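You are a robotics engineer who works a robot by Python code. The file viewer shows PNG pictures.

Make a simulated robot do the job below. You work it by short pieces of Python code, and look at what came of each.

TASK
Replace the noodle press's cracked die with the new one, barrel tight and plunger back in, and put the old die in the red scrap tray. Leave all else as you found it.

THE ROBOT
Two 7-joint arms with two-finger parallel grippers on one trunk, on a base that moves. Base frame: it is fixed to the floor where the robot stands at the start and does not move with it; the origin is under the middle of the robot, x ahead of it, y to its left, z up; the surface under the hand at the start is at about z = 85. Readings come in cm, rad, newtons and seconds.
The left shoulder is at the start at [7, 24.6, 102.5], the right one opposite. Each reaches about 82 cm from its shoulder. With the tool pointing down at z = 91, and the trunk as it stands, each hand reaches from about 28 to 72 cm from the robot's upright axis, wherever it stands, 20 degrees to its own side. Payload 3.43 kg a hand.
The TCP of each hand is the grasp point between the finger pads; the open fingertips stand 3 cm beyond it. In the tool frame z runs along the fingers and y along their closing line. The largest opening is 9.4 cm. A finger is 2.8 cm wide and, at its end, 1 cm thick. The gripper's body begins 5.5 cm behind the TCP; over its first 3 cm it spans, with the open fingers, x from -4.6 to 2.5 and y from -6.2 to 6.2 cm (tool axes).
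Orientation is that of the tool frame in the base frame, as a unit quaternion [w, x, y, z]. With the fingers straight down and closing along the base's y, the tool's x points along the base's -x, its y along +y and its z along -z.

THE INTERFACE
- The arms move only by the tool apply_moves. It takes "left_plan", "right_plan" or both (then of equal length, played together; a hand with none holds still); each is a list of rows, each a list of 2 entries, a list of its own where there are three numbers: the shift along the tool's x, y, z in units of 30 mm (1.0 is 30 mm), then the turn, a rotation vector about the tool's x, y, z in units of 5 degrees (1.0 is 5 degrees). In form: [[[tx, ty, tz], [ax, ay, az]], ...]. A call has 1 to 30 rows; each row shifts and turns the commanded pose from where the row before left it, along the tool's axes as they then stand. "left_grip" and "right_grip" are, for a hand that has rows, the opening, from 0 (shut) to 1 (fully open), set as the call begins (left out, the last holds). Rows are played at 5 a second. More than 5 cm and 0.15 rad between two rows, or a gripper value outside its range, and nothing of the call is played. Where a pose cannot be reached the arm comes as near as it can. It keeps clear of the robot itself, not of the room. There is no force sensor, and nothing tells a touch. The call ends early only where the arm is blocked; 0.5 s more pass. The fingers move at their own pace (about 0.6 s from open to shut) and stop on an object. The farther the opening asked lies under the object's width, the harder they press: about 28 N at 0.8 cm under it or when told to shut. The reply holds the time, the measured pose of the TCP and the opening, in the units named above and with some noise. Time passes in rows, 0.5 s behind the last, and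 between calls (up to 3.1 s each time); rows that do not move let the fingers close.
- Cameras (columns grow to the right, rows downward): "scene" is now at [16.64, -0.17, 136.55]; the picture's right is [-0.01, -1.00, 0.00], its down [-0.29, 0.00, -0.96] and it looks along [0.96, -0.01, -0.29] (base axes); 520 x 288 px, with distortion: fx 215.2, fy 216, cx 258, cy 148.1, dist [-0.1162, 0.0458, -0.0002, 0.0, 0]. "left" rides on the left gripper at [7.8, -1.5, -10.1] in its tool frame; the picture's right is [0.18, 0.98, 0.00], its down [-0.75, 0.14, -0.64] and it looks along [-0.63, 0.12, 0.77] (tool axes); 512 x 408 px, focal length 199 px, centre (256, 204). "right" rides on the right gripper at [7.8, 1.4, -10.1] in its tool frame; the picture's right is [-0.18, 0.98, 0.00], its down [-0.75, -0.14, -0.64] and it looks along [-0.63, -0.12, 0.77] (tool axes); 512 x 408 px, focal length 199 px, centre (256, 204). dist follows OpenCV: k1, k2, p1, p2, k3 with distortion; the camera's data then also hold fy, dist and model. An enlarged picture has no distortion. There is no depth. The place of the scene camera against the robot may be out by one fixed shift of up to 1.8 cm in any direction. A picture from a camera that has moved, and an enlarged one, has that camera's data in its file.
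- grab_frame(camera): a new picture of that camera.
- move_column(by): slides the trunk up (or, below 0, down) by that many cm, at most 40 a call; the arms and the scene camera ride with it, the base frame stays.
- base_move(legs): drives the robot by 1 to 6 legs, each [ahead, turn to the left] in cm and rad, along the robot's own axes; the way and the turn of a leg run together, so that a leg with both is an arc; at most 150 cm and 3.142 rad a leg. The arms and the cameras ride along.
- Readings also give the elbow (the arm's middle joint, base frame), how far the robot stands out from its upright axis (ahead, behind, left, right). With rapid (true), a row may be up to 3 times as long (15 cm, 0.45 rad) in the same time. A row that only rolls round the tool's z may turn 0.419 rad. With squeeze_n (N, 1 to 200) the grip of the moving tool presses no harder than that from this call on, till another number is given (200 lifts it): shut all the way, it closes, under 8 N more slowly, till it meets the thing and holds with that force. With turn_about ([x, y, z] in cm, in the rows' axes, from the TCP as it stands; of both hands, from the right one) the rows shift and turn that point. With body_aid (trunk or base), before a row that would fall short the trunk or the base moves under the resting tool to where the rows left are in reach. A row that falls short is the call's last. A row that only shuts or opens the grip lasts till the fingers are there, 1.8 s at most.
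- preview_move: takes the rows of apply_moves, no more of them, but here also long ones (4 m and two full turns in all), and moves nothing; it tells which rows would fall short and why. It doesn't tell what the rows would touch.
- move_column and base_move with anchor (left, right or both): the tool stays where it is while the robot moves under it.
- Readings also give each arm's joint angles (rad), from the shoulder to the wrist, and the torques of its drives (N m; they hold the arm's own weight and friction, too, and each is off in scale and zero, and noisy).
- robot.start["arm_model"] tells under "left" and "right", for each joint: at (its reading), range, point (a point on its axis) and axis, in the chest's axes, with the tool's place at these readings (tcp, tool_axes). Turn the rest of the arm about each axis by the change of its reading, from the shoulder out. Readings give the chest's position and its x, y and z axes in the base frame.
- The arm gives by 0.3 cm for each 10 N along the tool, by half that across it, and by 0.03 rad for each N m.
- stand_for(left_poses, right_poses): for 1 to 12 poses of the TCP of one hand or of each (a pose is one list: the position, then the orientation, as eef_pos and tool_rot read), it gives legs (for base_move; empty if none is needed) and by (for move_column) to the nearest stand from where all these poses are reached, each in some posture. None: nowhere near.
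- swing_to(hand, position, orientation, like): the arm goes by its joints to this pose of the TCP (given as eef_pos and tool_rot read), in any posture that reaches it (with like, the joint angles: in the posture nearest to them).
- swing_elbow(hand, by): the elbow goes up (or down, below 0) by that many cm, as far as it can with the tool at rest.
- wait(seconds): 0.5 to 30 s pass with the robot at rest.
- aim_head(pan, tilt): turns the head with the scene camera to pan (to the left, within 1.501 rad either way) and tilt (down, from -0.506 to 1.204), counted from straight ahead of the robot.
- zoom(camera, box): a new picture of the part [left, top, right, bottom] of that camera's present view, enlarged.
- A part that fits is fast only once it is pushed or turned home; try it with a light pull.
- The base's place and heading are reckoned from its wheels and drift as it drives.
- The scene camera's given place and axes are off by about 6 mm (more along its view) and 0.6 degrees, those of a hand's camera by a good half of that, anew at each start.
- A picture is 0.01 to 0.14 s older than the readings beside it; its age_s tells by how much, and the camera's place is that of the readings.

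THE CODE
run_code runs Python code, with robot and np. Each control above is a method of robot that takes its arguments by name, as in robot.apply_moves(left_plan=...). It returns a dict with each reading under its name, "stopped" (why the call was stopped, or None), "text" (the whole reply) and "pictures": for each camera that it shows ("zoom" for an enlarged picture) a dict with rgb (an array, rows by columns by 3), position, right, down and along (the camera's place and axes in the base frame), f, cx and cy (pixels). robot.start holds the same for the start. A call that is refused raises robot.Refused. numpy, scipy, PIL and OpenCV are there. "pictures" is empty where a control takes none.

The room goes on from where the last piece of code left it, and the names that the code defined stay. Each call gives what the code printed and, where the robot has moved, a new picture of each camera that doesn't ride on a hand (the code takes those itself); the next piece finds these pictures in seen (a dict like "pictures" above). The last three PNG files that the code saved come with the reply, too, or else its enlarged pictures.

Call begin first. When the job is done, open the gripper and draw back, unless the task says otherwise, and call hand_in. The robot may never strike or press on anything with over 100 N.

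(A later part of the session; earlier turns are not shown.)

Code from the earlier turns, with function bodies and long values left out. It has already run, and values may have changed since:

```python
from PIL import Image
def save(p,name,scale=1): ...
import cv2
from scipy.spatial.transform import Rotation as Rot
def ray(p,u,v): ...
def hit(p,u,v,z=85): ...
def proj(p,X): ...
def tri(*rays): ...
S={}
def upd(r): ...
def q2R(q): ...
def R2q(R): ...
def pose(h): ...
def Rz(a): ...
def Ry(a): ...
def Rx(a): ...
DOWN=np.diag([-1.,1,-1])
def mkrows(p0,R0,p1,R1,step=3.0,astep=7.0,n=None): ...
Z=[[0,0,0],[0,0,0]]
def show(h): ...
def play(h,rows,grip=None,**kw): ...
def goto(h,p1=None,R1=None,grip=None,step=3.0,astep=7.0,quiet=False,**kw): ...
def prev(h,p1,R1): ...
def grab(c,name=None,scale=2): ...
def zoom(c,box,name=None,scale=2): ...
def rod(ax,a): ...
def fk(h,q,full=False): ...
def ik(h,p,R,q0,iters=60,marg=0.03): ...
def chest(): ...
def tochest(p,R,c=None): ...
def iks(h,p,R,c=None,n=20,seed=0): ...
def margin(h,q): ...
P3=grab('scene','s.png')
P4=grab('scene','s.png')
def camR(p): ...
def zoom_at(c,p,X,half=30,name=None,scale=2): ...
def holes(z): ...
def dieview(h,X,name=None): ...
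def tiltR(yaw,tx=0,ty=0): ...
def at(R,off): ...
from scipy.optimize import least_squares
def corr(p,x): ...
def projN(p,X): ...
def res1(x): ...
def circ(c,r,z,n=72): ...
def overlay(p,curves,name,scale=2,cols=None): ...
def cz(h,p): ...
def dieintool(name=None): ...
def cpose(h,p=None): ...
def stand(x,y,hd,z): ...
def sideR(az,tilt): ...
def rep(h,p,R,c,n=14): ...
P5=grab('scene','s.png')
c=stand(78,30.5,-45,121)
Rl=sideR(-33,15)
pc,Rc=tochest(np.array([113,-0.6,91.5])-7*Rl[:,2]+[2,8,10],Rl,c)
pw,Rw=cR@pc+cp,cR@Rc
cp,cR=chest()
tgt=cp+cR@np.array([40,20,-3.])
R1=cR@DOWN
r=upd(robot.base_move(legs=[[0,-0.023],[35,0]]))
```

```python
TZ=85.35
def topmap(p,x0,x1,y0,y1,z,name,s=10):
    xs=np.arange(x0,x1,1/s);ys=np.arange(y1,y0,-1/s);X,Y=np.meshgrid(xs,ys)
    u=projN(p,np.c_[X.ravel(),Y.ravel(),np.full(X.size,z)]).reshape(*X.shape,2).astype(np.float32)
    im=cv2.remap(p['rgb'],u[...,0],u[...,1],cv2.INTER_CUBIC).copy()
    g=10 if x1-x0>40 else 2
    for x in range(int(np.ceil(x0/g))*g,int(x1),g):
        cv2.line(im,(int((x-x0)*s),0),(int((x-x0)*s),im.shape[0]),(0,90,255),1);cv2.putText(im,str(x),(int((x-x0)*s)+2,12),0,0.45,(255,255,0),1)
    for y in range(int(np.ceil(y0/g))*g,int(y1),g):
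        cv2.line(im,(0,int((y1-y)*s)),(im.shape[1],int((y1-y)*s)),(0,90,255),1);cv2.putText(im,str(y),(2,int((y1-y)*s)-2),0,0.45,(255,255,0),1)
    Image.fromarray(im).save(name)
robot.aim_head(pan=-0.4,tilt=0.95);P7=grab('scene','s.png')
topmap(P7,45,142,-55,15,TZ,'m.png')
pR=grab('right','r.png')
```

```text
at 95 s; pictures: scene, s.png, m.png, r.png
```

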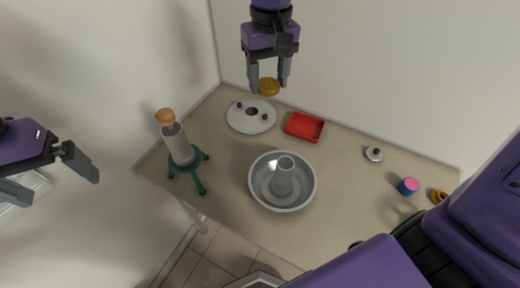

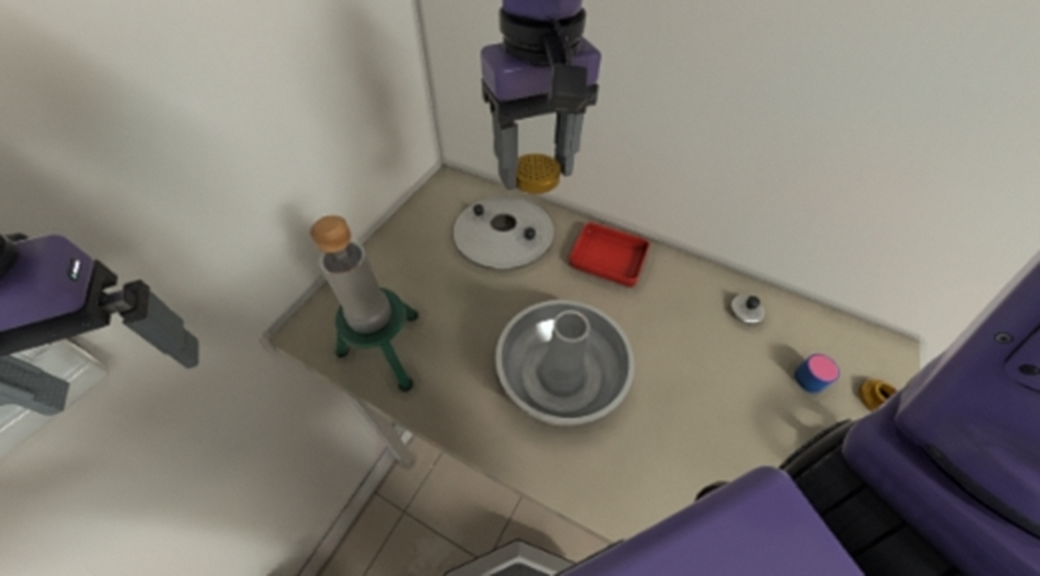

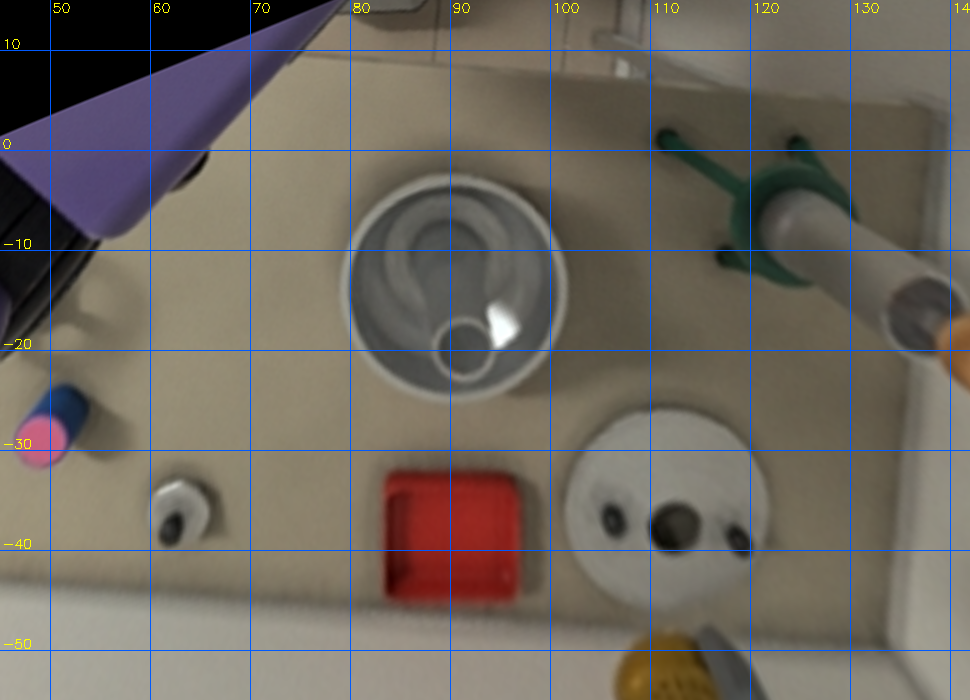

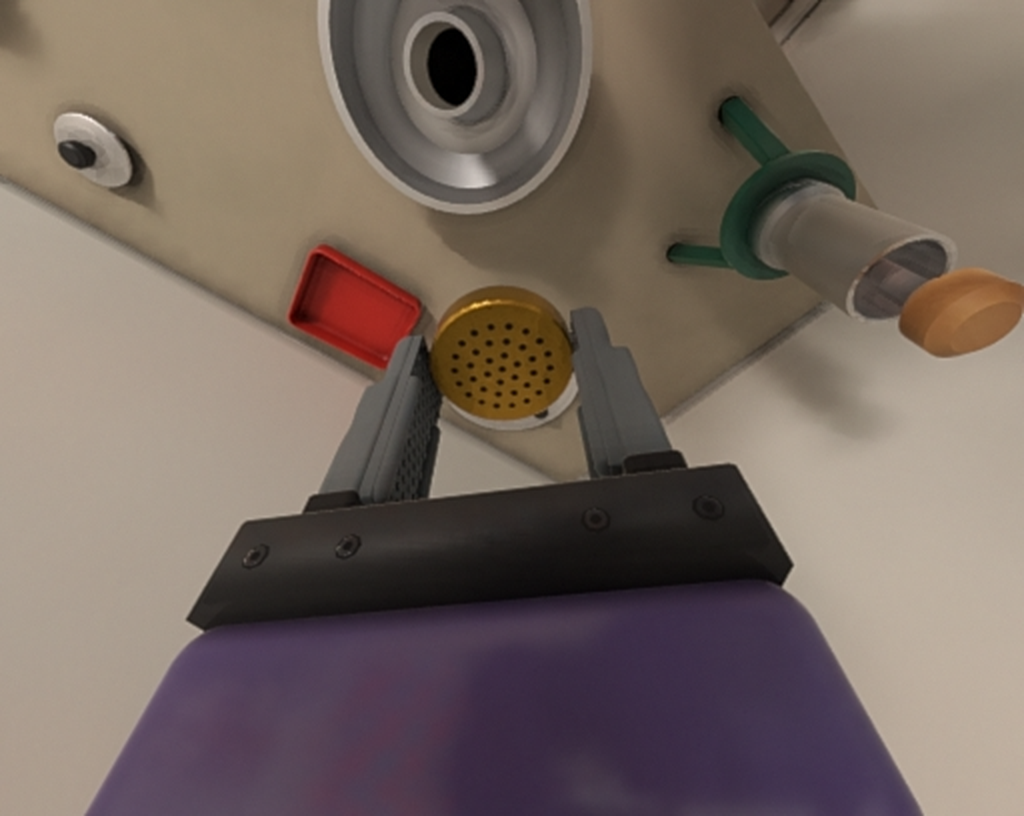

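```python
def fine(h,p1,R1,n=2,tol=0.06,step=1.0,quiet=False,**kw):
    p1=np.array(p1,float)
    for i in range(n+1):
        p,R=cpose(h);e=p1-p;a=np.degrees(Rot.from_matrix(R1@R.T).as_rotvec())
        if (np.linalg.norm(e)<tol and np.linalg.norm(a)<0.25) or i==n: break
        r=play(h,mkrows(p,R,p1,R1,step,5),**kw)
        if r.get('stopped'): break
    if not quiet: print(h,'at',p,'err',-e,'ang',-a,'w',S[h+'_width'],'tq',np.array(S[h+'_joint torques']))
Rn=tiltR(-60)
print(prev('right',[72,-22,108],Rn)['text'])
goto('right',[72,-22,108],Rn)
print(prev('right',[70.5,-19.5,89],Rn)['text'])
goto('right',[70.5,-19.5,93],Rn,step=2)
print(S['chest position'])
pR=grab('right','r.png')
```

```text
every row is in reach
right p [ 71.79 -21.89 107.86] z [ 0. -0. -1.] y [0.87 0.5  0.  ] w 5.35 q [ 2.49  1.94  0.98  2.29 -0.52 -2.62  1.82] elb [43.2, -9.5, 113.4]
   err [-0.21  0.11 -0.14] ang [-0.06 -0.1  -0.26]
every row is in reach
right p [ 70.44 -19.38  93.1 ] z [ 0.  0. -1.] y [0.86 0.51 0.  ] w 5.35 q [ 2.46  2.3   0.62  2.36 -1.27 -2.28  1.37] elb [42.82, -1.34, 105.9]
   err [-0.06  0.12  0.1 ] ang [ 0.1  -0.06  0.51]
[77.07, 31.02, 121.13]
at 100 s; pictures: scene, r.png
```

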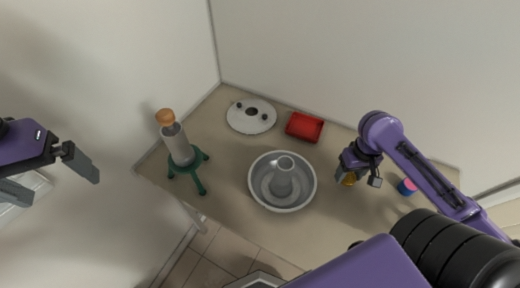

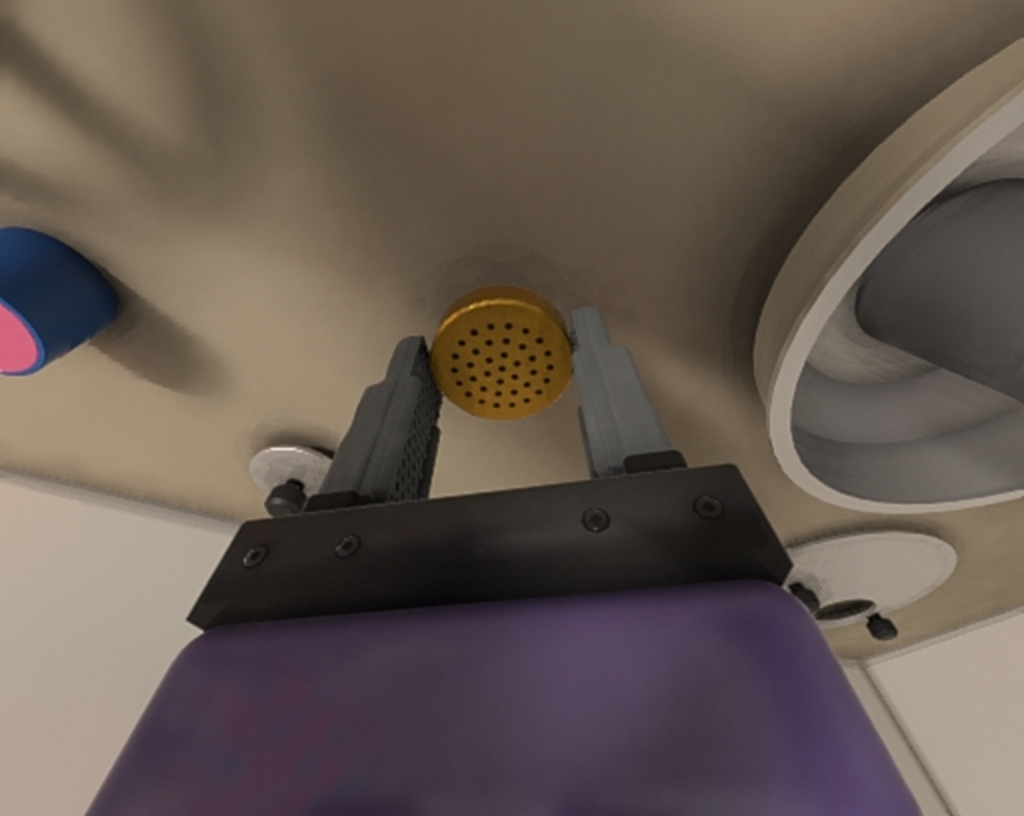

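```python
r=upd(robot.swing_elbow(hand='right',by=16));show('right');print(S['stands out'])
robot.aim_head(pan=-1.0,tilt=0.95);P8=grab('scene','s.png')
```

```text
right p [ 70.36 -19.5   93.  ] z [-0.  0. -1.] y [0.86 0.51 0.  ] w 5.35 q [ 1.5   1.93  1.31  2.35 -1.33 -1.57  1.2 ] elb [40.56, -7.12, 121.03]
[45.7, 27.2, 47.4, 59.5]
at 103 s; pictures: scene, s.png
```

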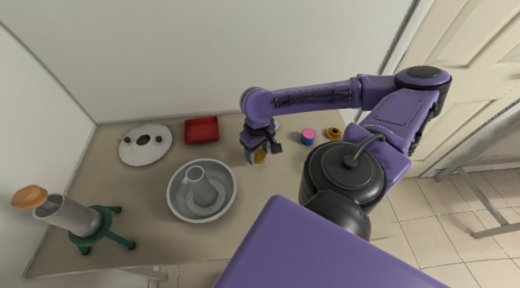

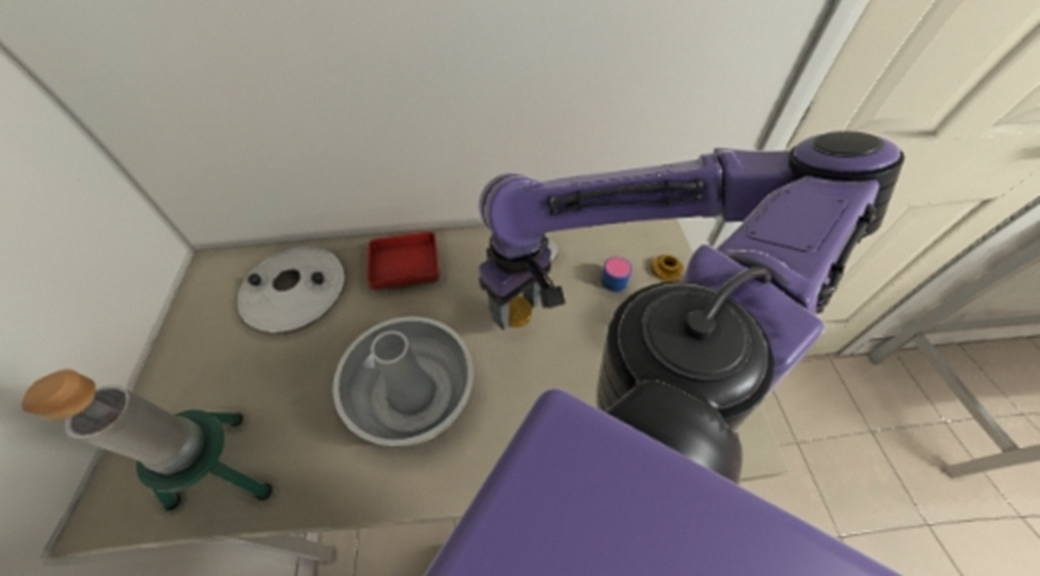

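```python
goto('right',[70.5,-19.5,89.6],Rn,step=1)
for z in [89.1,88.9,88.7]:
    fine('right',[70.5,-19.5,z],Rn,n=1,step=0.5)
dieintool()
```

```text
right p [ 70.62 -19.57  89.62] z [ 0.  0. -1.] y [0.87 0.5  0.  ] w 5.35 q [ 1.47  1.87  1.22  2.3  -1.45 -1.45  1.19] elb [41.57, -8.32, 121.08]
   err [ 0.12 -0.07  0.02] ang [ 0.1  -0.06 -0.16]
right at [ 70.58 -19.45  89.15] err [0.08 0.05 0.05] ang [-0.34  0.2  -0.03] w 5.35 tq [ 4.59 -0.07  7.51 -1.04 -0.11  0.13 -0.56]
right at [ 70.36 -19.58  88.89] err [-0.14 -0.08 -0.01] ang [ 0.07 -0.37 -0.06] w 5.35 tq [ 4.59  0.92  7.43 -0.96 -0.11  0.17 -0.55]
right at [ 70.53 -19.6   88.74] err [ 0.03 -0.1   0.04] ang [ 0.18  0.07 -0.1 ] w 5.35 tq [ 4.36  0.17  7.6  -0.91  0.02  0.09 -0.55]
n 39 c0 [261.15 251.43] die top in tool [-0.16  0.04  1.82]
at 107 s; pictures: scene, 175_zoom.png
```

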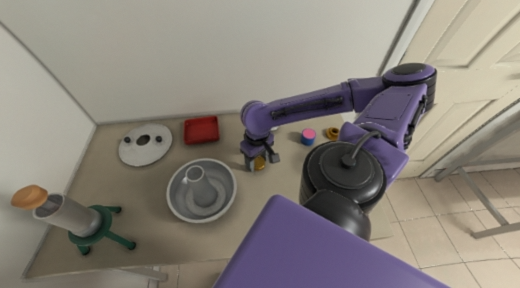

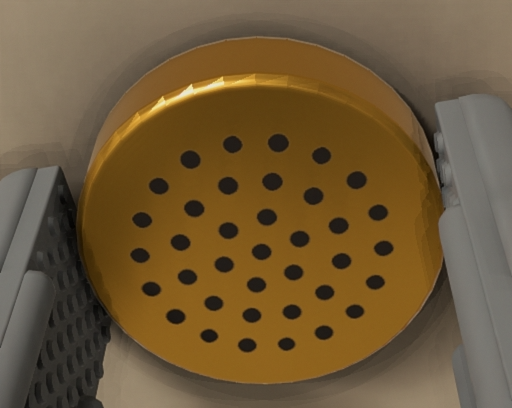

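```python
play('right',[[[0,0,0.08/3],[0,0,0]],Z]);print(S['right_joint torques'],cpose('right')[0])
play('right',[Z]*4,grip=0.75)
goto('right',[70.5,-19.5,95],Rn,step=1.5)
def diepos(h,X,name=None):
    v=dieview(h,X,name);q=cz(h,v['z']);c=v['c'];c0=v['c0']
    def rad(z): return np.sort(np.linalg.norm(np.array([hit(q,*u,z) for u in c])-hit(q,*c0,z),axis=1))[19:37].mean()
    r1,r2=rad(X[2]),rad(X[2]-1);z=X[2]-(1.782-r1)/(r2-r1)
    print('n',len(c),'by size',hit(q,*c0,z),'by plane',hit(q,*c0,X[2]));return hit(q,*c0,X[2])
NEW=diepos('right',np.array([70.5,-19.5,86.83]),'z.png');print(S['right_elbow'])
```

```text
[4.6, 0.68, 6.76, -0.37, 0.02, 0.18, -0.54] [ 70.55 -19.6   88.74]
right p [ 70.52 -19.56  95.11] z [-0.  0. -1.] y [ 0.87  0.5  -0.  ] w 7.05 q [ 1.51  1.94  1.36  2.37 -1.26 -1.64  1.23] elb [40.07, -6.6, 121.24]
   err [ 0.02 -0.06  0.11] ang [ 0.06  0.1  -0.1 ]
n 37 by size [ 70.63 -19.52  86.73] by plane [ 70.62 -19.47  86.83]
[40.07, -6.6, 121.24]
at 111 s; pictures: scene, z.png
```

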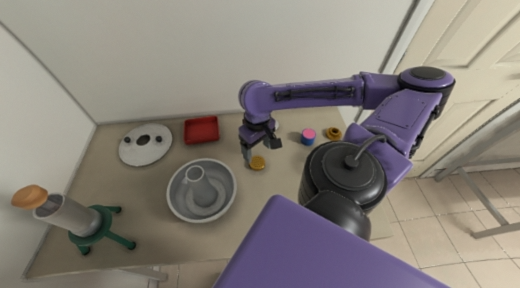

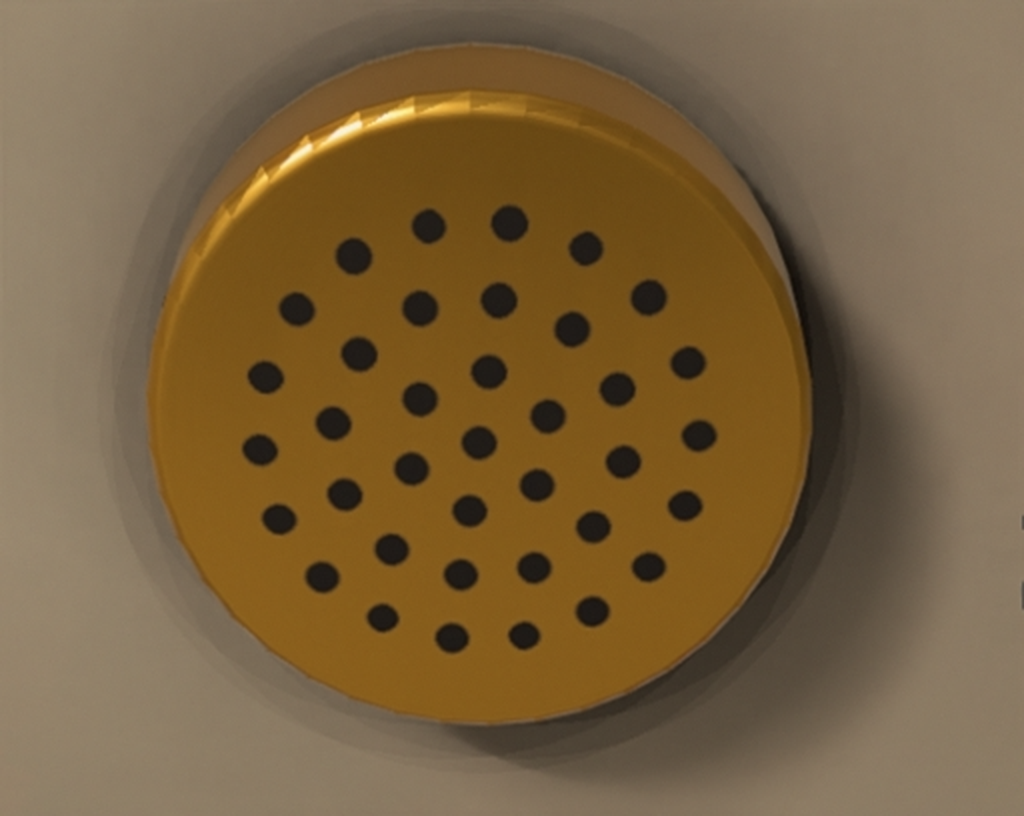

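```python
goto('right',[76,-27,107],tiltR(-55),grip=1.0)
goto('right',[100,-14,119],tiltR(-10))
robot.aim_head(pan=0.0,tilt=0.85)
PV=[]
AX=np.array([117.8,-3.2])
for i,(p1,R1) in enumerate([([108,-10,116],tiltR(35,0,10)),([110,2,117],tiltR(-35,0,10))]):
    t=prev('right',p1,R1)['text'];print(t)
    goto('right',p1,R1);upd(robot.wait(seconds=0.5))
    p=grab('right');z=zoom_at('right',p,[*AX,102],125,f'z{i}.png');PV.append(cz('right',z))
```

```text
right p [ 75.89 -26.91 106.86] z [ 0. -0. -1.] y [ 0.82  0.58 -0.  ] w 9.35 q [ 1.64  1.66  1.64  2.08 -0.8  -2.09  1.33] elb [45.64, -12.89, 121.85]
   err [-0.11  0.09 -0.14] ang [-0.15 -0.05  0.13]
right p [100.04 -13.98 119.  ] z [ 0.  0. -1.] y [0.18 0.98 0.  ] w 9.35 q [ 1.84  0.78  1.72  1.76 -0.42 -2.37  1.34] elb [68.72, -19.58, 127.97]
   err [0.04 0.02 0.  ] ang [ 0.   0.  -0.1]
every row is in reach
right p [107.94  -9.99 116.15] z [-0.14 -0.1  -0.98] y [-0.58  0.82 -0.  ] w 9.35 q [ 1.8   0.41  1.65  1.49 -0.44 -2.5   0.7 ] elb [78.79, -16.71, 127.72]
   err [-0.06  0.01  0.15] ang [-0.1   0.09  0.31]
every row is in reach
right p [110.04   2.04 117.06] z [-0.14  0.1  -0.99] y [0.58 0.82 0.01] w 9.35 q [ 2.08  0.23  1.37  1.48 -0.26 -1.99  1.71] elb [81.34, -11.89, 135.17]
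   err [0.04 0.04 0.06] ang [ 0.22 -0.32 -0.19]
at 122 s; pictures: scene, z0.png, z1.png
```

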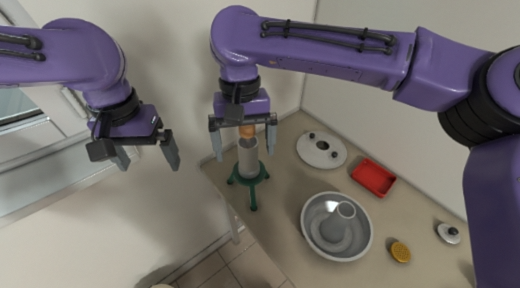

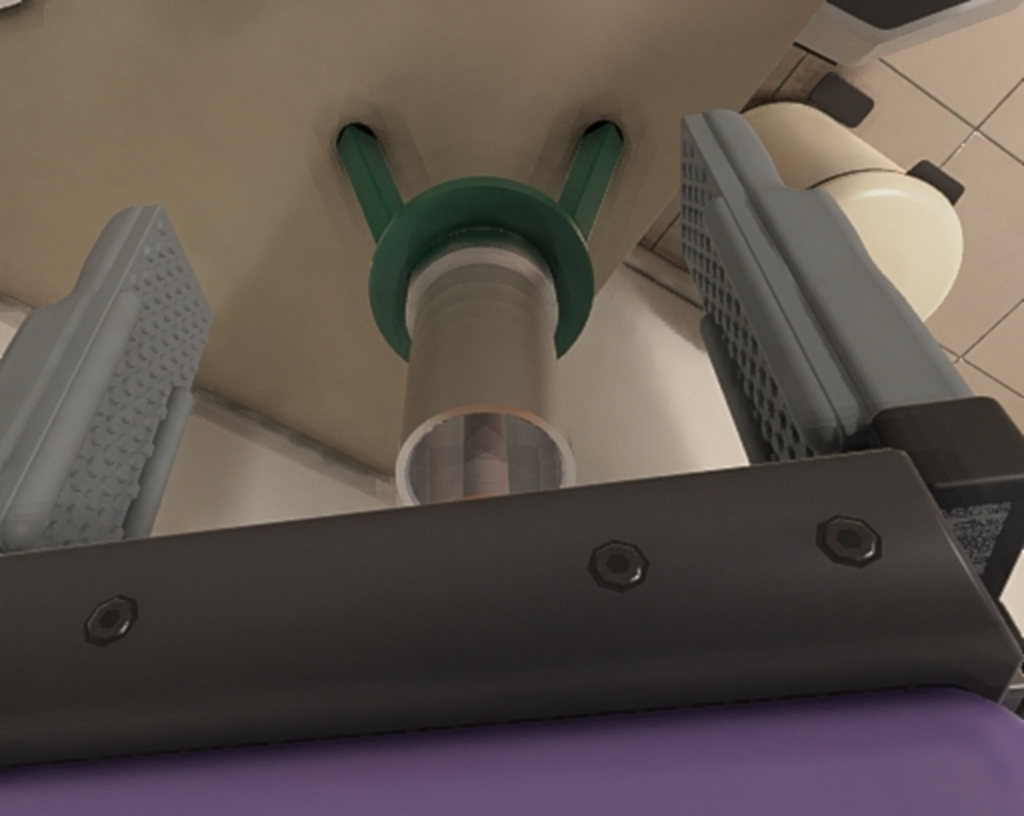

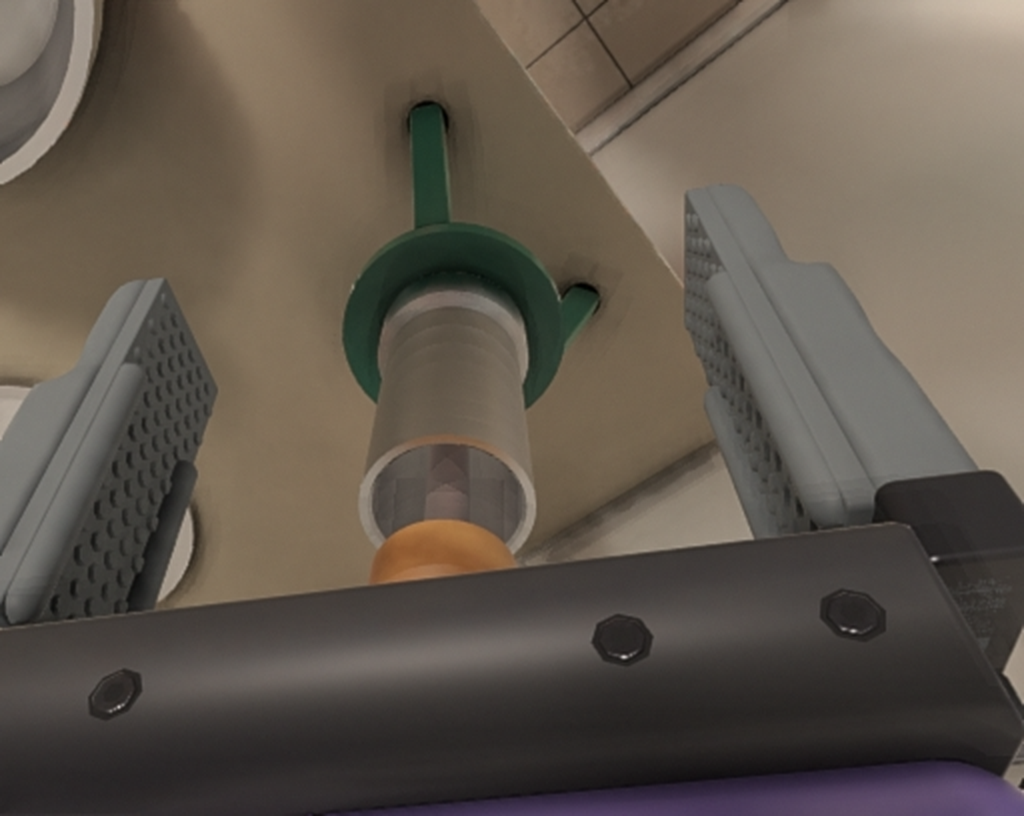

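```python
for i,(p1,R1) in enumerate([([110.5,2,118],tiltR(-35,0,-28)),([110,-9,118],tiltR(35,0,-20))]):
    t=prev('right',p1,R1)['text'];print(t)
    if 'every' not in t: continue
    goto('right',p1,R1);upd(robot.wait(seconds=0.5))
    p=grab('right');z=zoom_at('right',p,[*AX,103],125,f'z{i}.png');PV.append(cz('right',z))
```

```text
every row is in reach
right p [110.5    2.01 117.88] z [ 0.39 -0.27 -0.88] y [ 0.57  0.82 -0.  ] w 9.35 q [ 2.2   0.38  1.4   1.95 -1.01 -1.6   1.9 ] elb [76.57, -13.02, 137.55]
   err [ 0.    0.01 -0.12] ang [-0.17 -0.11 -0.06]
every row is in reach
right p [109.96  -8.95 118.2 ] z [ 0.28  0.2  -0.94] y [-0.57  0.82  0.  ] w 9.35 q [ 1.8   0.64  1.69  1.64 -0.69 -1.78  0.24] elb [72.58, -19.27, 127.33]
   err [-0.04  0.05  0.2 ] ang [ 0.28 -0.2   0.01]
at 128 s; pictures: scene, z0.png, z1.png
```

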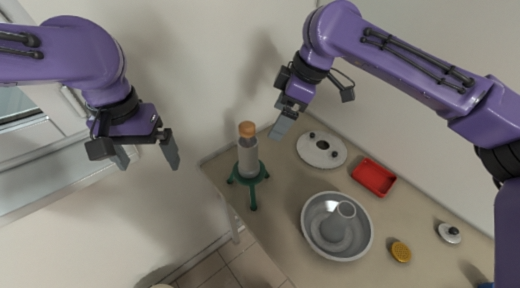

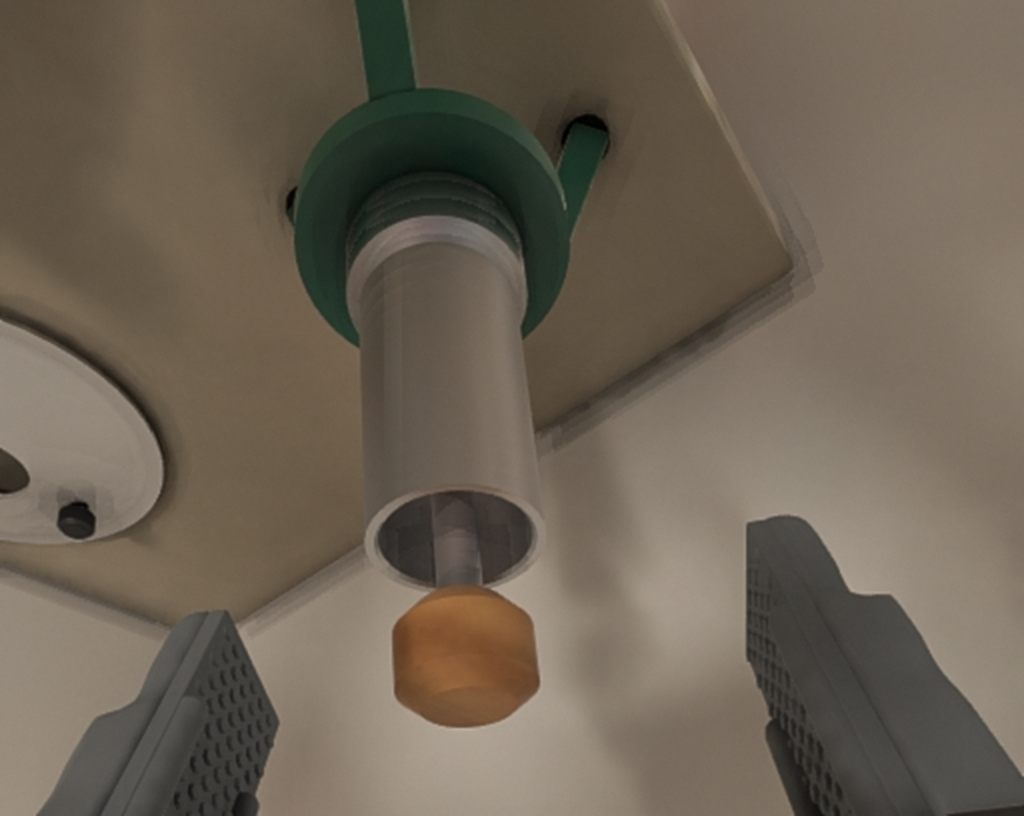

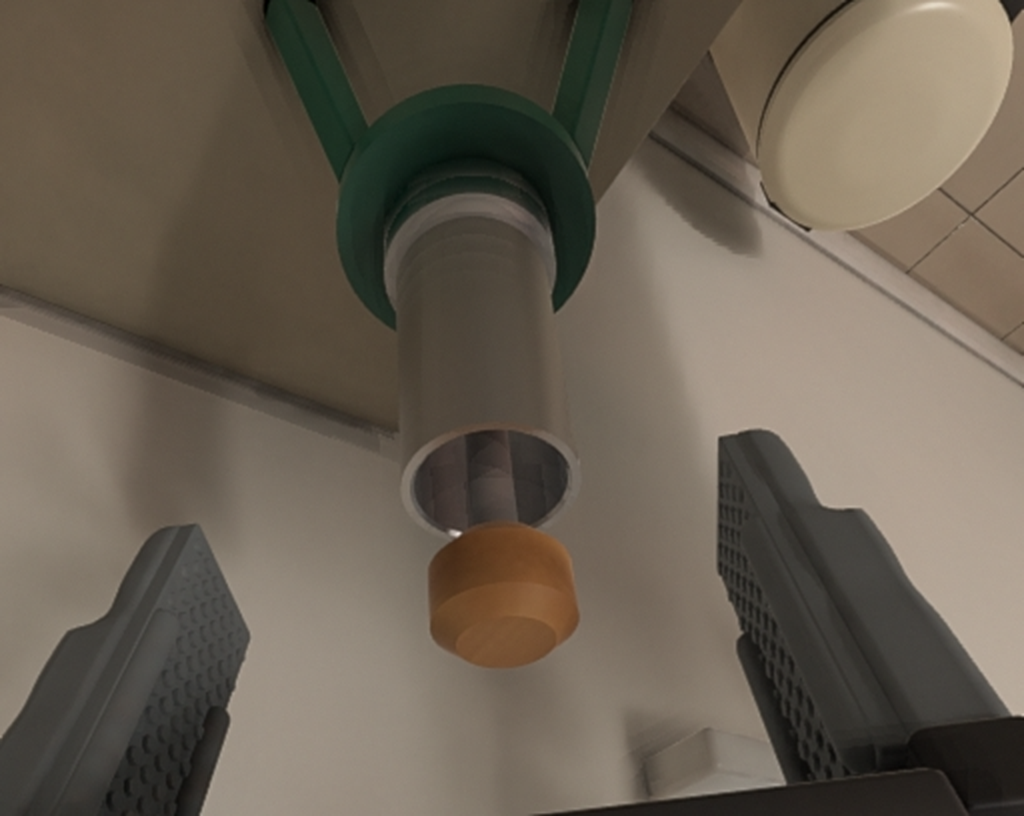

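```python
def U(a): return (np.array(a,float)+0.5)/2-0.5
def fitcirc(obs,x0,fix={}):
    # obs: list of (pic, pts in 2x picture); x=[cx,cy,z,r]
    free=[i for i in range(4) if i not in fix]
    def full(y):
        x=np.array(x0,float);x[free]=y
        for k,v in fix.items(): x[k]=v
        return x
    def res(y):
        x=full(y);o=[]
        for p,pts in obs:
            c=projN(p,circ(x,x[3],x[2],720))
            for u in pts:
                u=U(u);d=np.linalg.norm(c-u,axis=1).min();h=hit(p,*u,x[2]);o.append(d*np.sign(np.linalg.norm(h[:2]-x[:2])-x[3]))
        return o
    f=least_squares(res,np.array(x0,float)[free],diff_step=1e-4);print(full(f.x),'rms px',np.sqrt(np.mean(f.fun**2)).round(2));return full(f.x)
rim=fitcirc([(PV[0],[(408,470),(567,468),(487,413)]),(PV[1],[(371,503),(526,503),(447,445)]),(PV[2],[(377,540),(533,534),(455,492),(420,581)]),(PV[3],[(412,488),(570,478),(490,430)])],[118,-3,109,2.4])
kn=fitcirc([(PV[2],[(466,688),(466,726)]),(PV[3],[(456,645),(557,637),(505,617),(507,667)])],[118,-3,115,1.2])
print(tri(ray(PV[2],*U((466,707))),ray(PV[3],*U((506,642)))))
ring=fitcirc([(PV[2],[(296,245),(570,235),(432,112),(330,320)]),(PV[3],[(337,230),(596,215),(466,101),(370,305)]),(PV[0],[(370,290),(593,280)]),(PV[1],[(343,328)])],[118,-3,96,4.8])
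sh=fitcirc([(PV[2],[(346,295),(527,290),(436,216)]),(PV[3],[(385,272),(556,262),(470,193)]),(PV[0],[(406,312),(558,308),(482,247)])],[118,-3,98,3.1])
feet=[hit(PV[0],*U((355,139)),TZ+0.3),hit(PV[0],*U((603,137)),TZ+0.3),hit(PV[1],*U((428,118)),TZ+0.3),hit(PV[2],*U((586,137)),TZ+0.3)]
print(feet)
for k,i in enumerate([2,3]):
    overlay(PV[i],[circ(rim,rim[3],rim[2]),circ(rim,rim[3]+0.3,rim[2]),circ(rim,ring[3],ring[2]),circ(rim,ring[3],ring[2]-1.2),circ(rim,sh[3],sh[2]),circ(kn,kn[3],kn[2],36),circ(kn,2,kn[2]-0.9,36),circ(kn,2,kn[2]-2.5,36)],f'o{k}.png')
```

```text
[116.57  -4.43 107.99   2.44] rms px 0.97
[121.24  -0.79 113.54   6.11] rms px 7.36
(array([116.49,  -4.48, 113.59]), [0.02, 0.02])
[116.54  -4.44  95.32   4.96] rms px 0.62
[116.53  -4.45  97.66   3.21] rms px 0.36
[array([115.75, -12.09,  85.65]), array([110.03,  -0.45,  85.65]), array([110.16,  -0.1 ,  85.65]), array([122.87,  -0.83,  85.65])]
at 128 s; pictures: o0.png, o1.png
```

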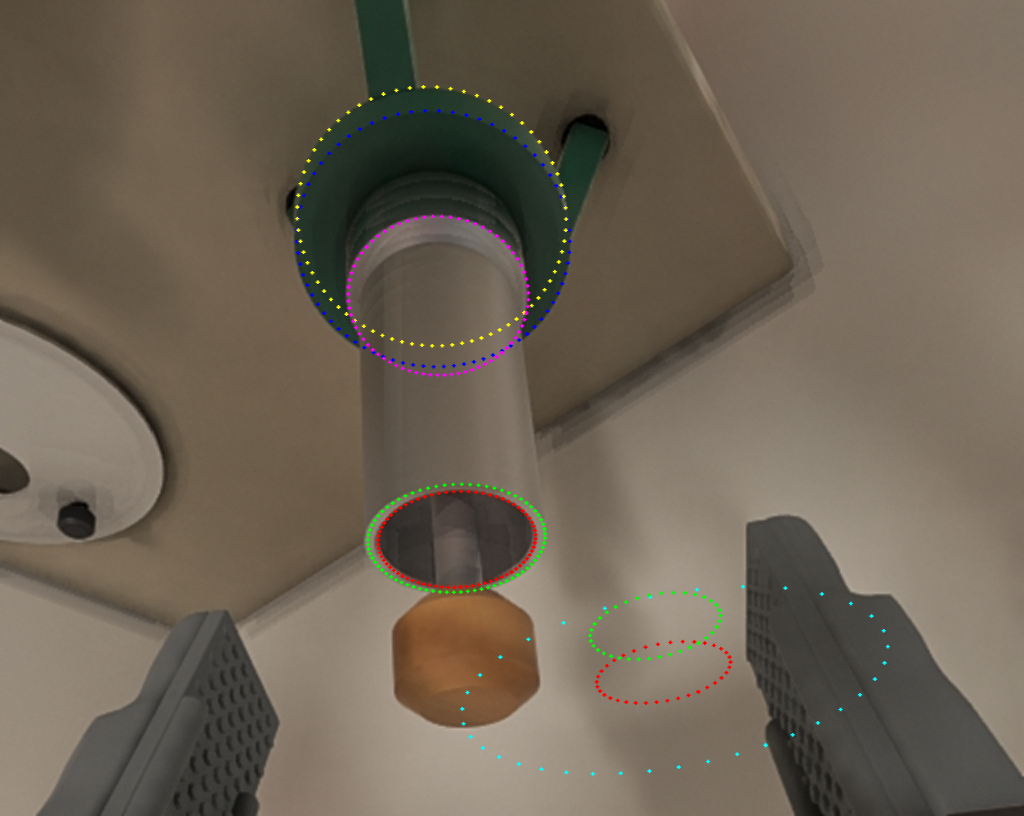

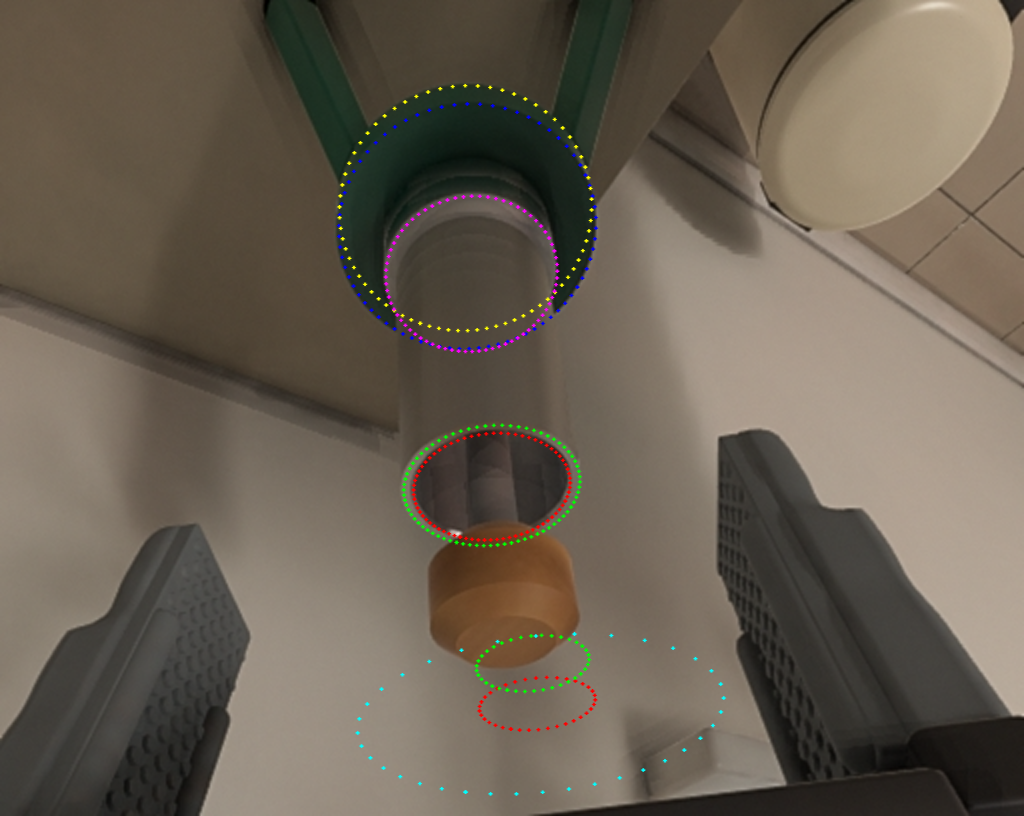

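```python
AX=np.array([116.54,-4.44]);KN=np.array([116.5,-4.47])
def legpt(r,z,az=147): return np.array([AX[0]+r*np.cos(np.radians(az)),AX[1]+r*np.sin(np.radians(az)),z])
def track(h,wps,q0=None,n=10):
    q=np.array(q0 if q0 is not None else S[h+'_joint angles']);p0,R0=pose(h);cp,cR=chest();rows=[]
    for p1,R1 in wps:
        p1=np.array(p1,float);rv=Rot.from_matrix(R0.T@R1).as_rotvec()
        for i in range(1,n+1):
            p=p0+(p1-p0)*i/n;R=R0@Rot.from_rotvec(rv*i/n).as_matrix()
            q,e=ik(h,*tochest(p,R),q)
            if i%5==0:
                pts=fk(h,q,True)[2]@cR.T+cp;print(p,q,'elb',pts[3],'wr',pts[5],round(e,3))
        rows+=mkrows(p0,R0,p1,R1,n=max(1,30//len(wps)));p0,R0=p1,R1
    print(robot.preview_move(**{h+'_plan':rows})['text'])
Rl=sideR(-33,8)
wps=[([119,17,114],tiltR(-128)),([118,15,110],tiltR(-213)),([113,12,101],sideR(-33,50)),([109,6,97],sideR(-33,20)),(legpt(10,92),Rl),(legpt(6,91.3),Rl)]
track('left',wps)
```

```text
[119.48  17.59 115.88] [ 2.78  0.75  0.67  2.11 -0.37 -1.57  0.59] elb [119.09  50.55 141.36] wr [119.5   17.6  134.88] 0.0
[119.  17. 114.] [ 2.59  0.84  0.84  2.13 -0.49 -1.64 -0.  ] elb [122.14  50.06 137.96] wr [119.  17. 133.] 0.0
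[118.5  16.  112. ] [ 2.39  0.88  1.    2.13 -0.58 -1.69 -0.64] elb [124.31  48.85 134.96] wr [118.5   16.01 131.01] 0.001
[118.  15. 110.] [ 2.2   0.89  1.15  2.13 -0.67 -1.74 -1.29] elb [125.86  47.5  132.12] wr [117.99  15.   129.01] 0.001
[115.5  13.5 105.5] [ 2.16  0.82  1.1   2.37 -1.21 -1.56 -0.98] elb [126.03  45.23 132.19] wr [110.05  17.04 123.36] 0.0
[113.  12. 101.] [ 2.09  0.54  0.96  2.48 -1.67 -1.66 -0.43] elb [124.92  37.17 132.69] wr [102.76  18.65 115.56] 0.0
[111.   9.  99.] [ 2.02  0.19  0.89  2.38 -1.73 -1.93 -0.01] elb [120.86  28.12 132.02] wr [ 97.94  17.47 109.9 ] 0.0
[109.   6.  97.] [ 1.94 -0.14  0.79  2.2  -1.62 -2.22  0.36] elb [114.52  20.91 129.59] wr [ 94.02  15.72 103.5 ] 0.0
[108.58   3.5   94.5 ] [ 1.85 -0.28  0.72  2.03 -1.6  -2.28  0.44] elb [111.68  18.45 126.64] wr [93.11 13.54 99.09] 0.0
[108.15   1.01  92.  ] [ 1.72 -0.37  0.64  1.83 -1.6  -2.38  0.49] elb [109.92  17.14 122.66] wr [92.37 11.25 94.64] 0.0
[109.83  -0.08  91.65] [ 1.71 -0.34  0.63  1.8  -1.69 -2.3   0.41] elb [110.84  17.52 122.42] wr [94.05 10.17 94.29] 0.0
[111.51  -1.17  91.3 ] [ 1.7  -0.32  0.61  1.76 -1.78 -2.22  0.34] elb [111.5   17.82 122.27] wr [95.72  9.08 93.94] 0.0
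every row is in reach
at 128 s; pictures: scene
```

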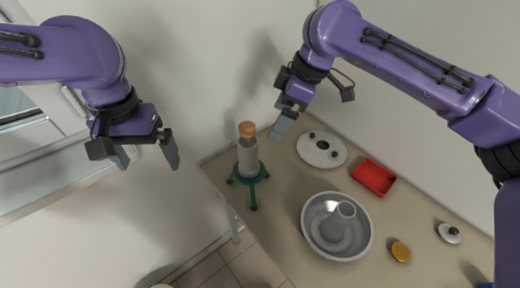

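```python
goto('left',[117,14,115],tiltR(-128),grip=0.55)
e=S['left_elbow']
if e[0]<125:
    goto('left',[114,11,110],tiltR(-213))
print(S['stands out'])
```

```text
left p [116.96  14.08 115.09] z [ 0.    0.01 -1.  ] y [ 0.79 -0.61 -0.  ] w 5.11 q [ 2.46  0.77  1.    2.07 -0.47 -1.69  0.11] elb [122.71, 46.72, 138.17]
   err [-0.04  0.08  0.09] ang [ 0.31 -0.11  0.21]
left p [114.01  10.85 110.05] z [ 0. -0. -1.] y [-0.55 -0.84  0.  ] w 5.11 q [ 2.04  0.73  1.32  2.08 -0.69 -1.77 -1.14] elb [126.16, 41.73, 131.43]
   err [ 0.01 -0.15  0.05] ang [-0.28 -0.15 -0.1 ]
[57.7, 27.2, 48.8, 46.5]
at 134 s; pictures: scene
```

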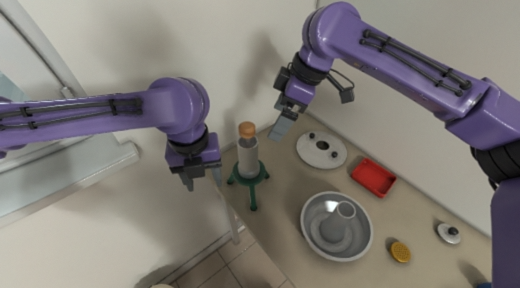

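```python
goto('left',[112,9,101],sideR(-33,50))
if S['left_elbow'][0]<128:
    goto('left',[109,5,97],sideR(-33,20))
pL=grab('left','l.png')
```

```text
left p [111.94   9.13 101.08] z [ 0.53 -0.35 -0.77] y [-0.54 -0.84  0.  ] w 5.11 q [ 1.97  0.48  1.06  2.38 -1.63 -1.74 -0.43] elb [125.02, 35.06, 130.5]
   err [-0.06  0.13  0.08] ang [-0.05  0.43  0.19]
left p [109.     4.97  96.9 ] z [ 0.79 -0.52 -0.34] y [-0.55 -0.84  0.  ] w 5.11 q [ 1.88 -0.1   0.82  2.16 -1.65 -2.27  0.32] elb [115.93, 21.22, 127.99]
   err [ 0.   -0.03 -0.1 ] ang [-0.07 -0.08 -0.38]
at 138 s; pictures: scene, l.png
```

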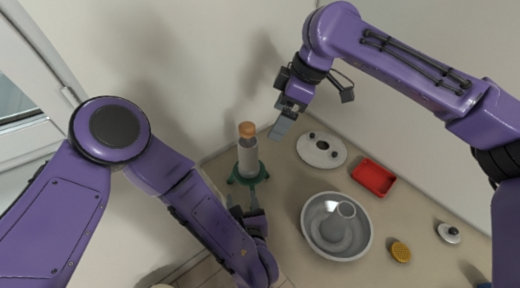

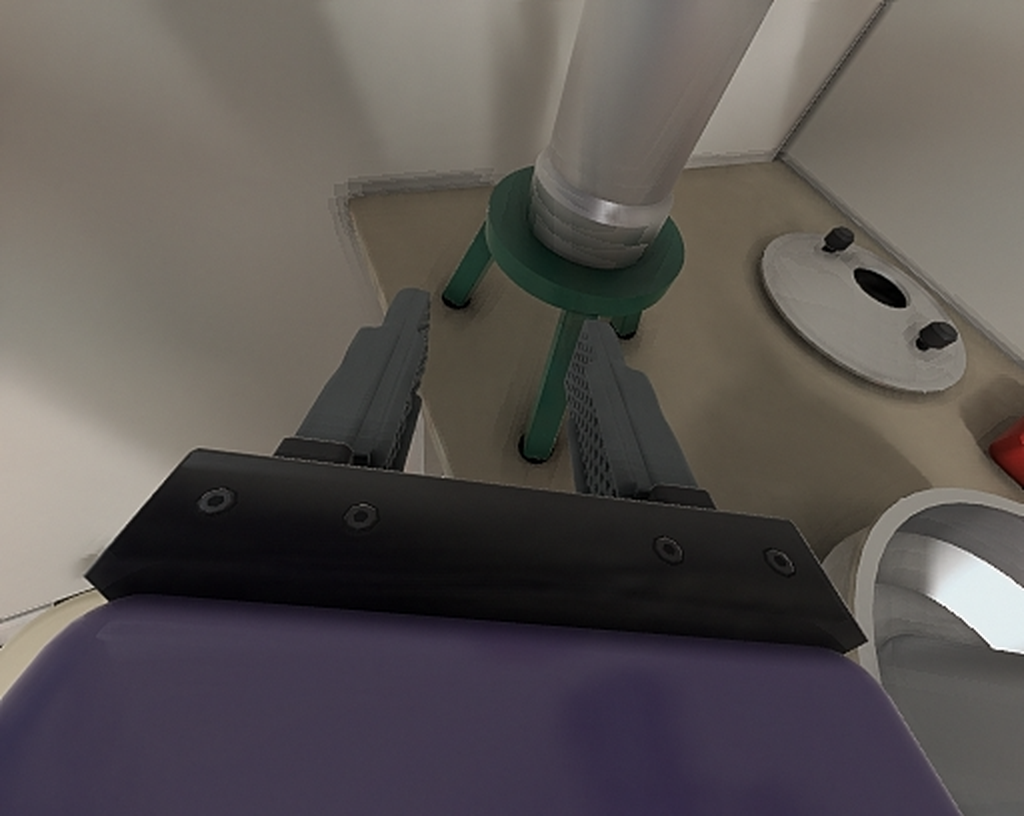

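```python
PL=[pL]
goto('left',legpt(11,92.2),Rl,step=2)
upd(robot.wait(seconds=0.5))
pL=grab('left','l.png');PL.append(pL)
z=zoom('left',[160,30,360,190]);PLz=z
overlay(z,[circ(AX,4.96,95.32),circ(AX,4.96,94.12),circ(AX,3.21,97.66)],'o0.png')
ps=grab('scene');zoom_at('scene',ps,[112,-1,94],55,'zs.png')
p,R=pose('left');print(R.T@(pL['position']-p),R.T@camR(pL))
```

```text
left p [107.35   1.54  92.34] z [ 0.83 -0.53 -0.14] y [-0.54 -0.84 -0.  ] w 5.11 q [ 1.64 -0.33  0.68  1.83 -1.58 -2.5   0.53] elb [111.12, 17.73, 121.69]
   err [ 0.04 -0.01  0.14] ang [ 0.24 -0.13  0.3 ]
[  7.5   -1.38 -10.22] [[ 0.19 -0.75 -0.63]
 [ 0.98  0.14  0.12]
 [ 0.   -0.64  0.77]]
at 140 s; pictures: scene, l.png, o0.png, zs.png
```

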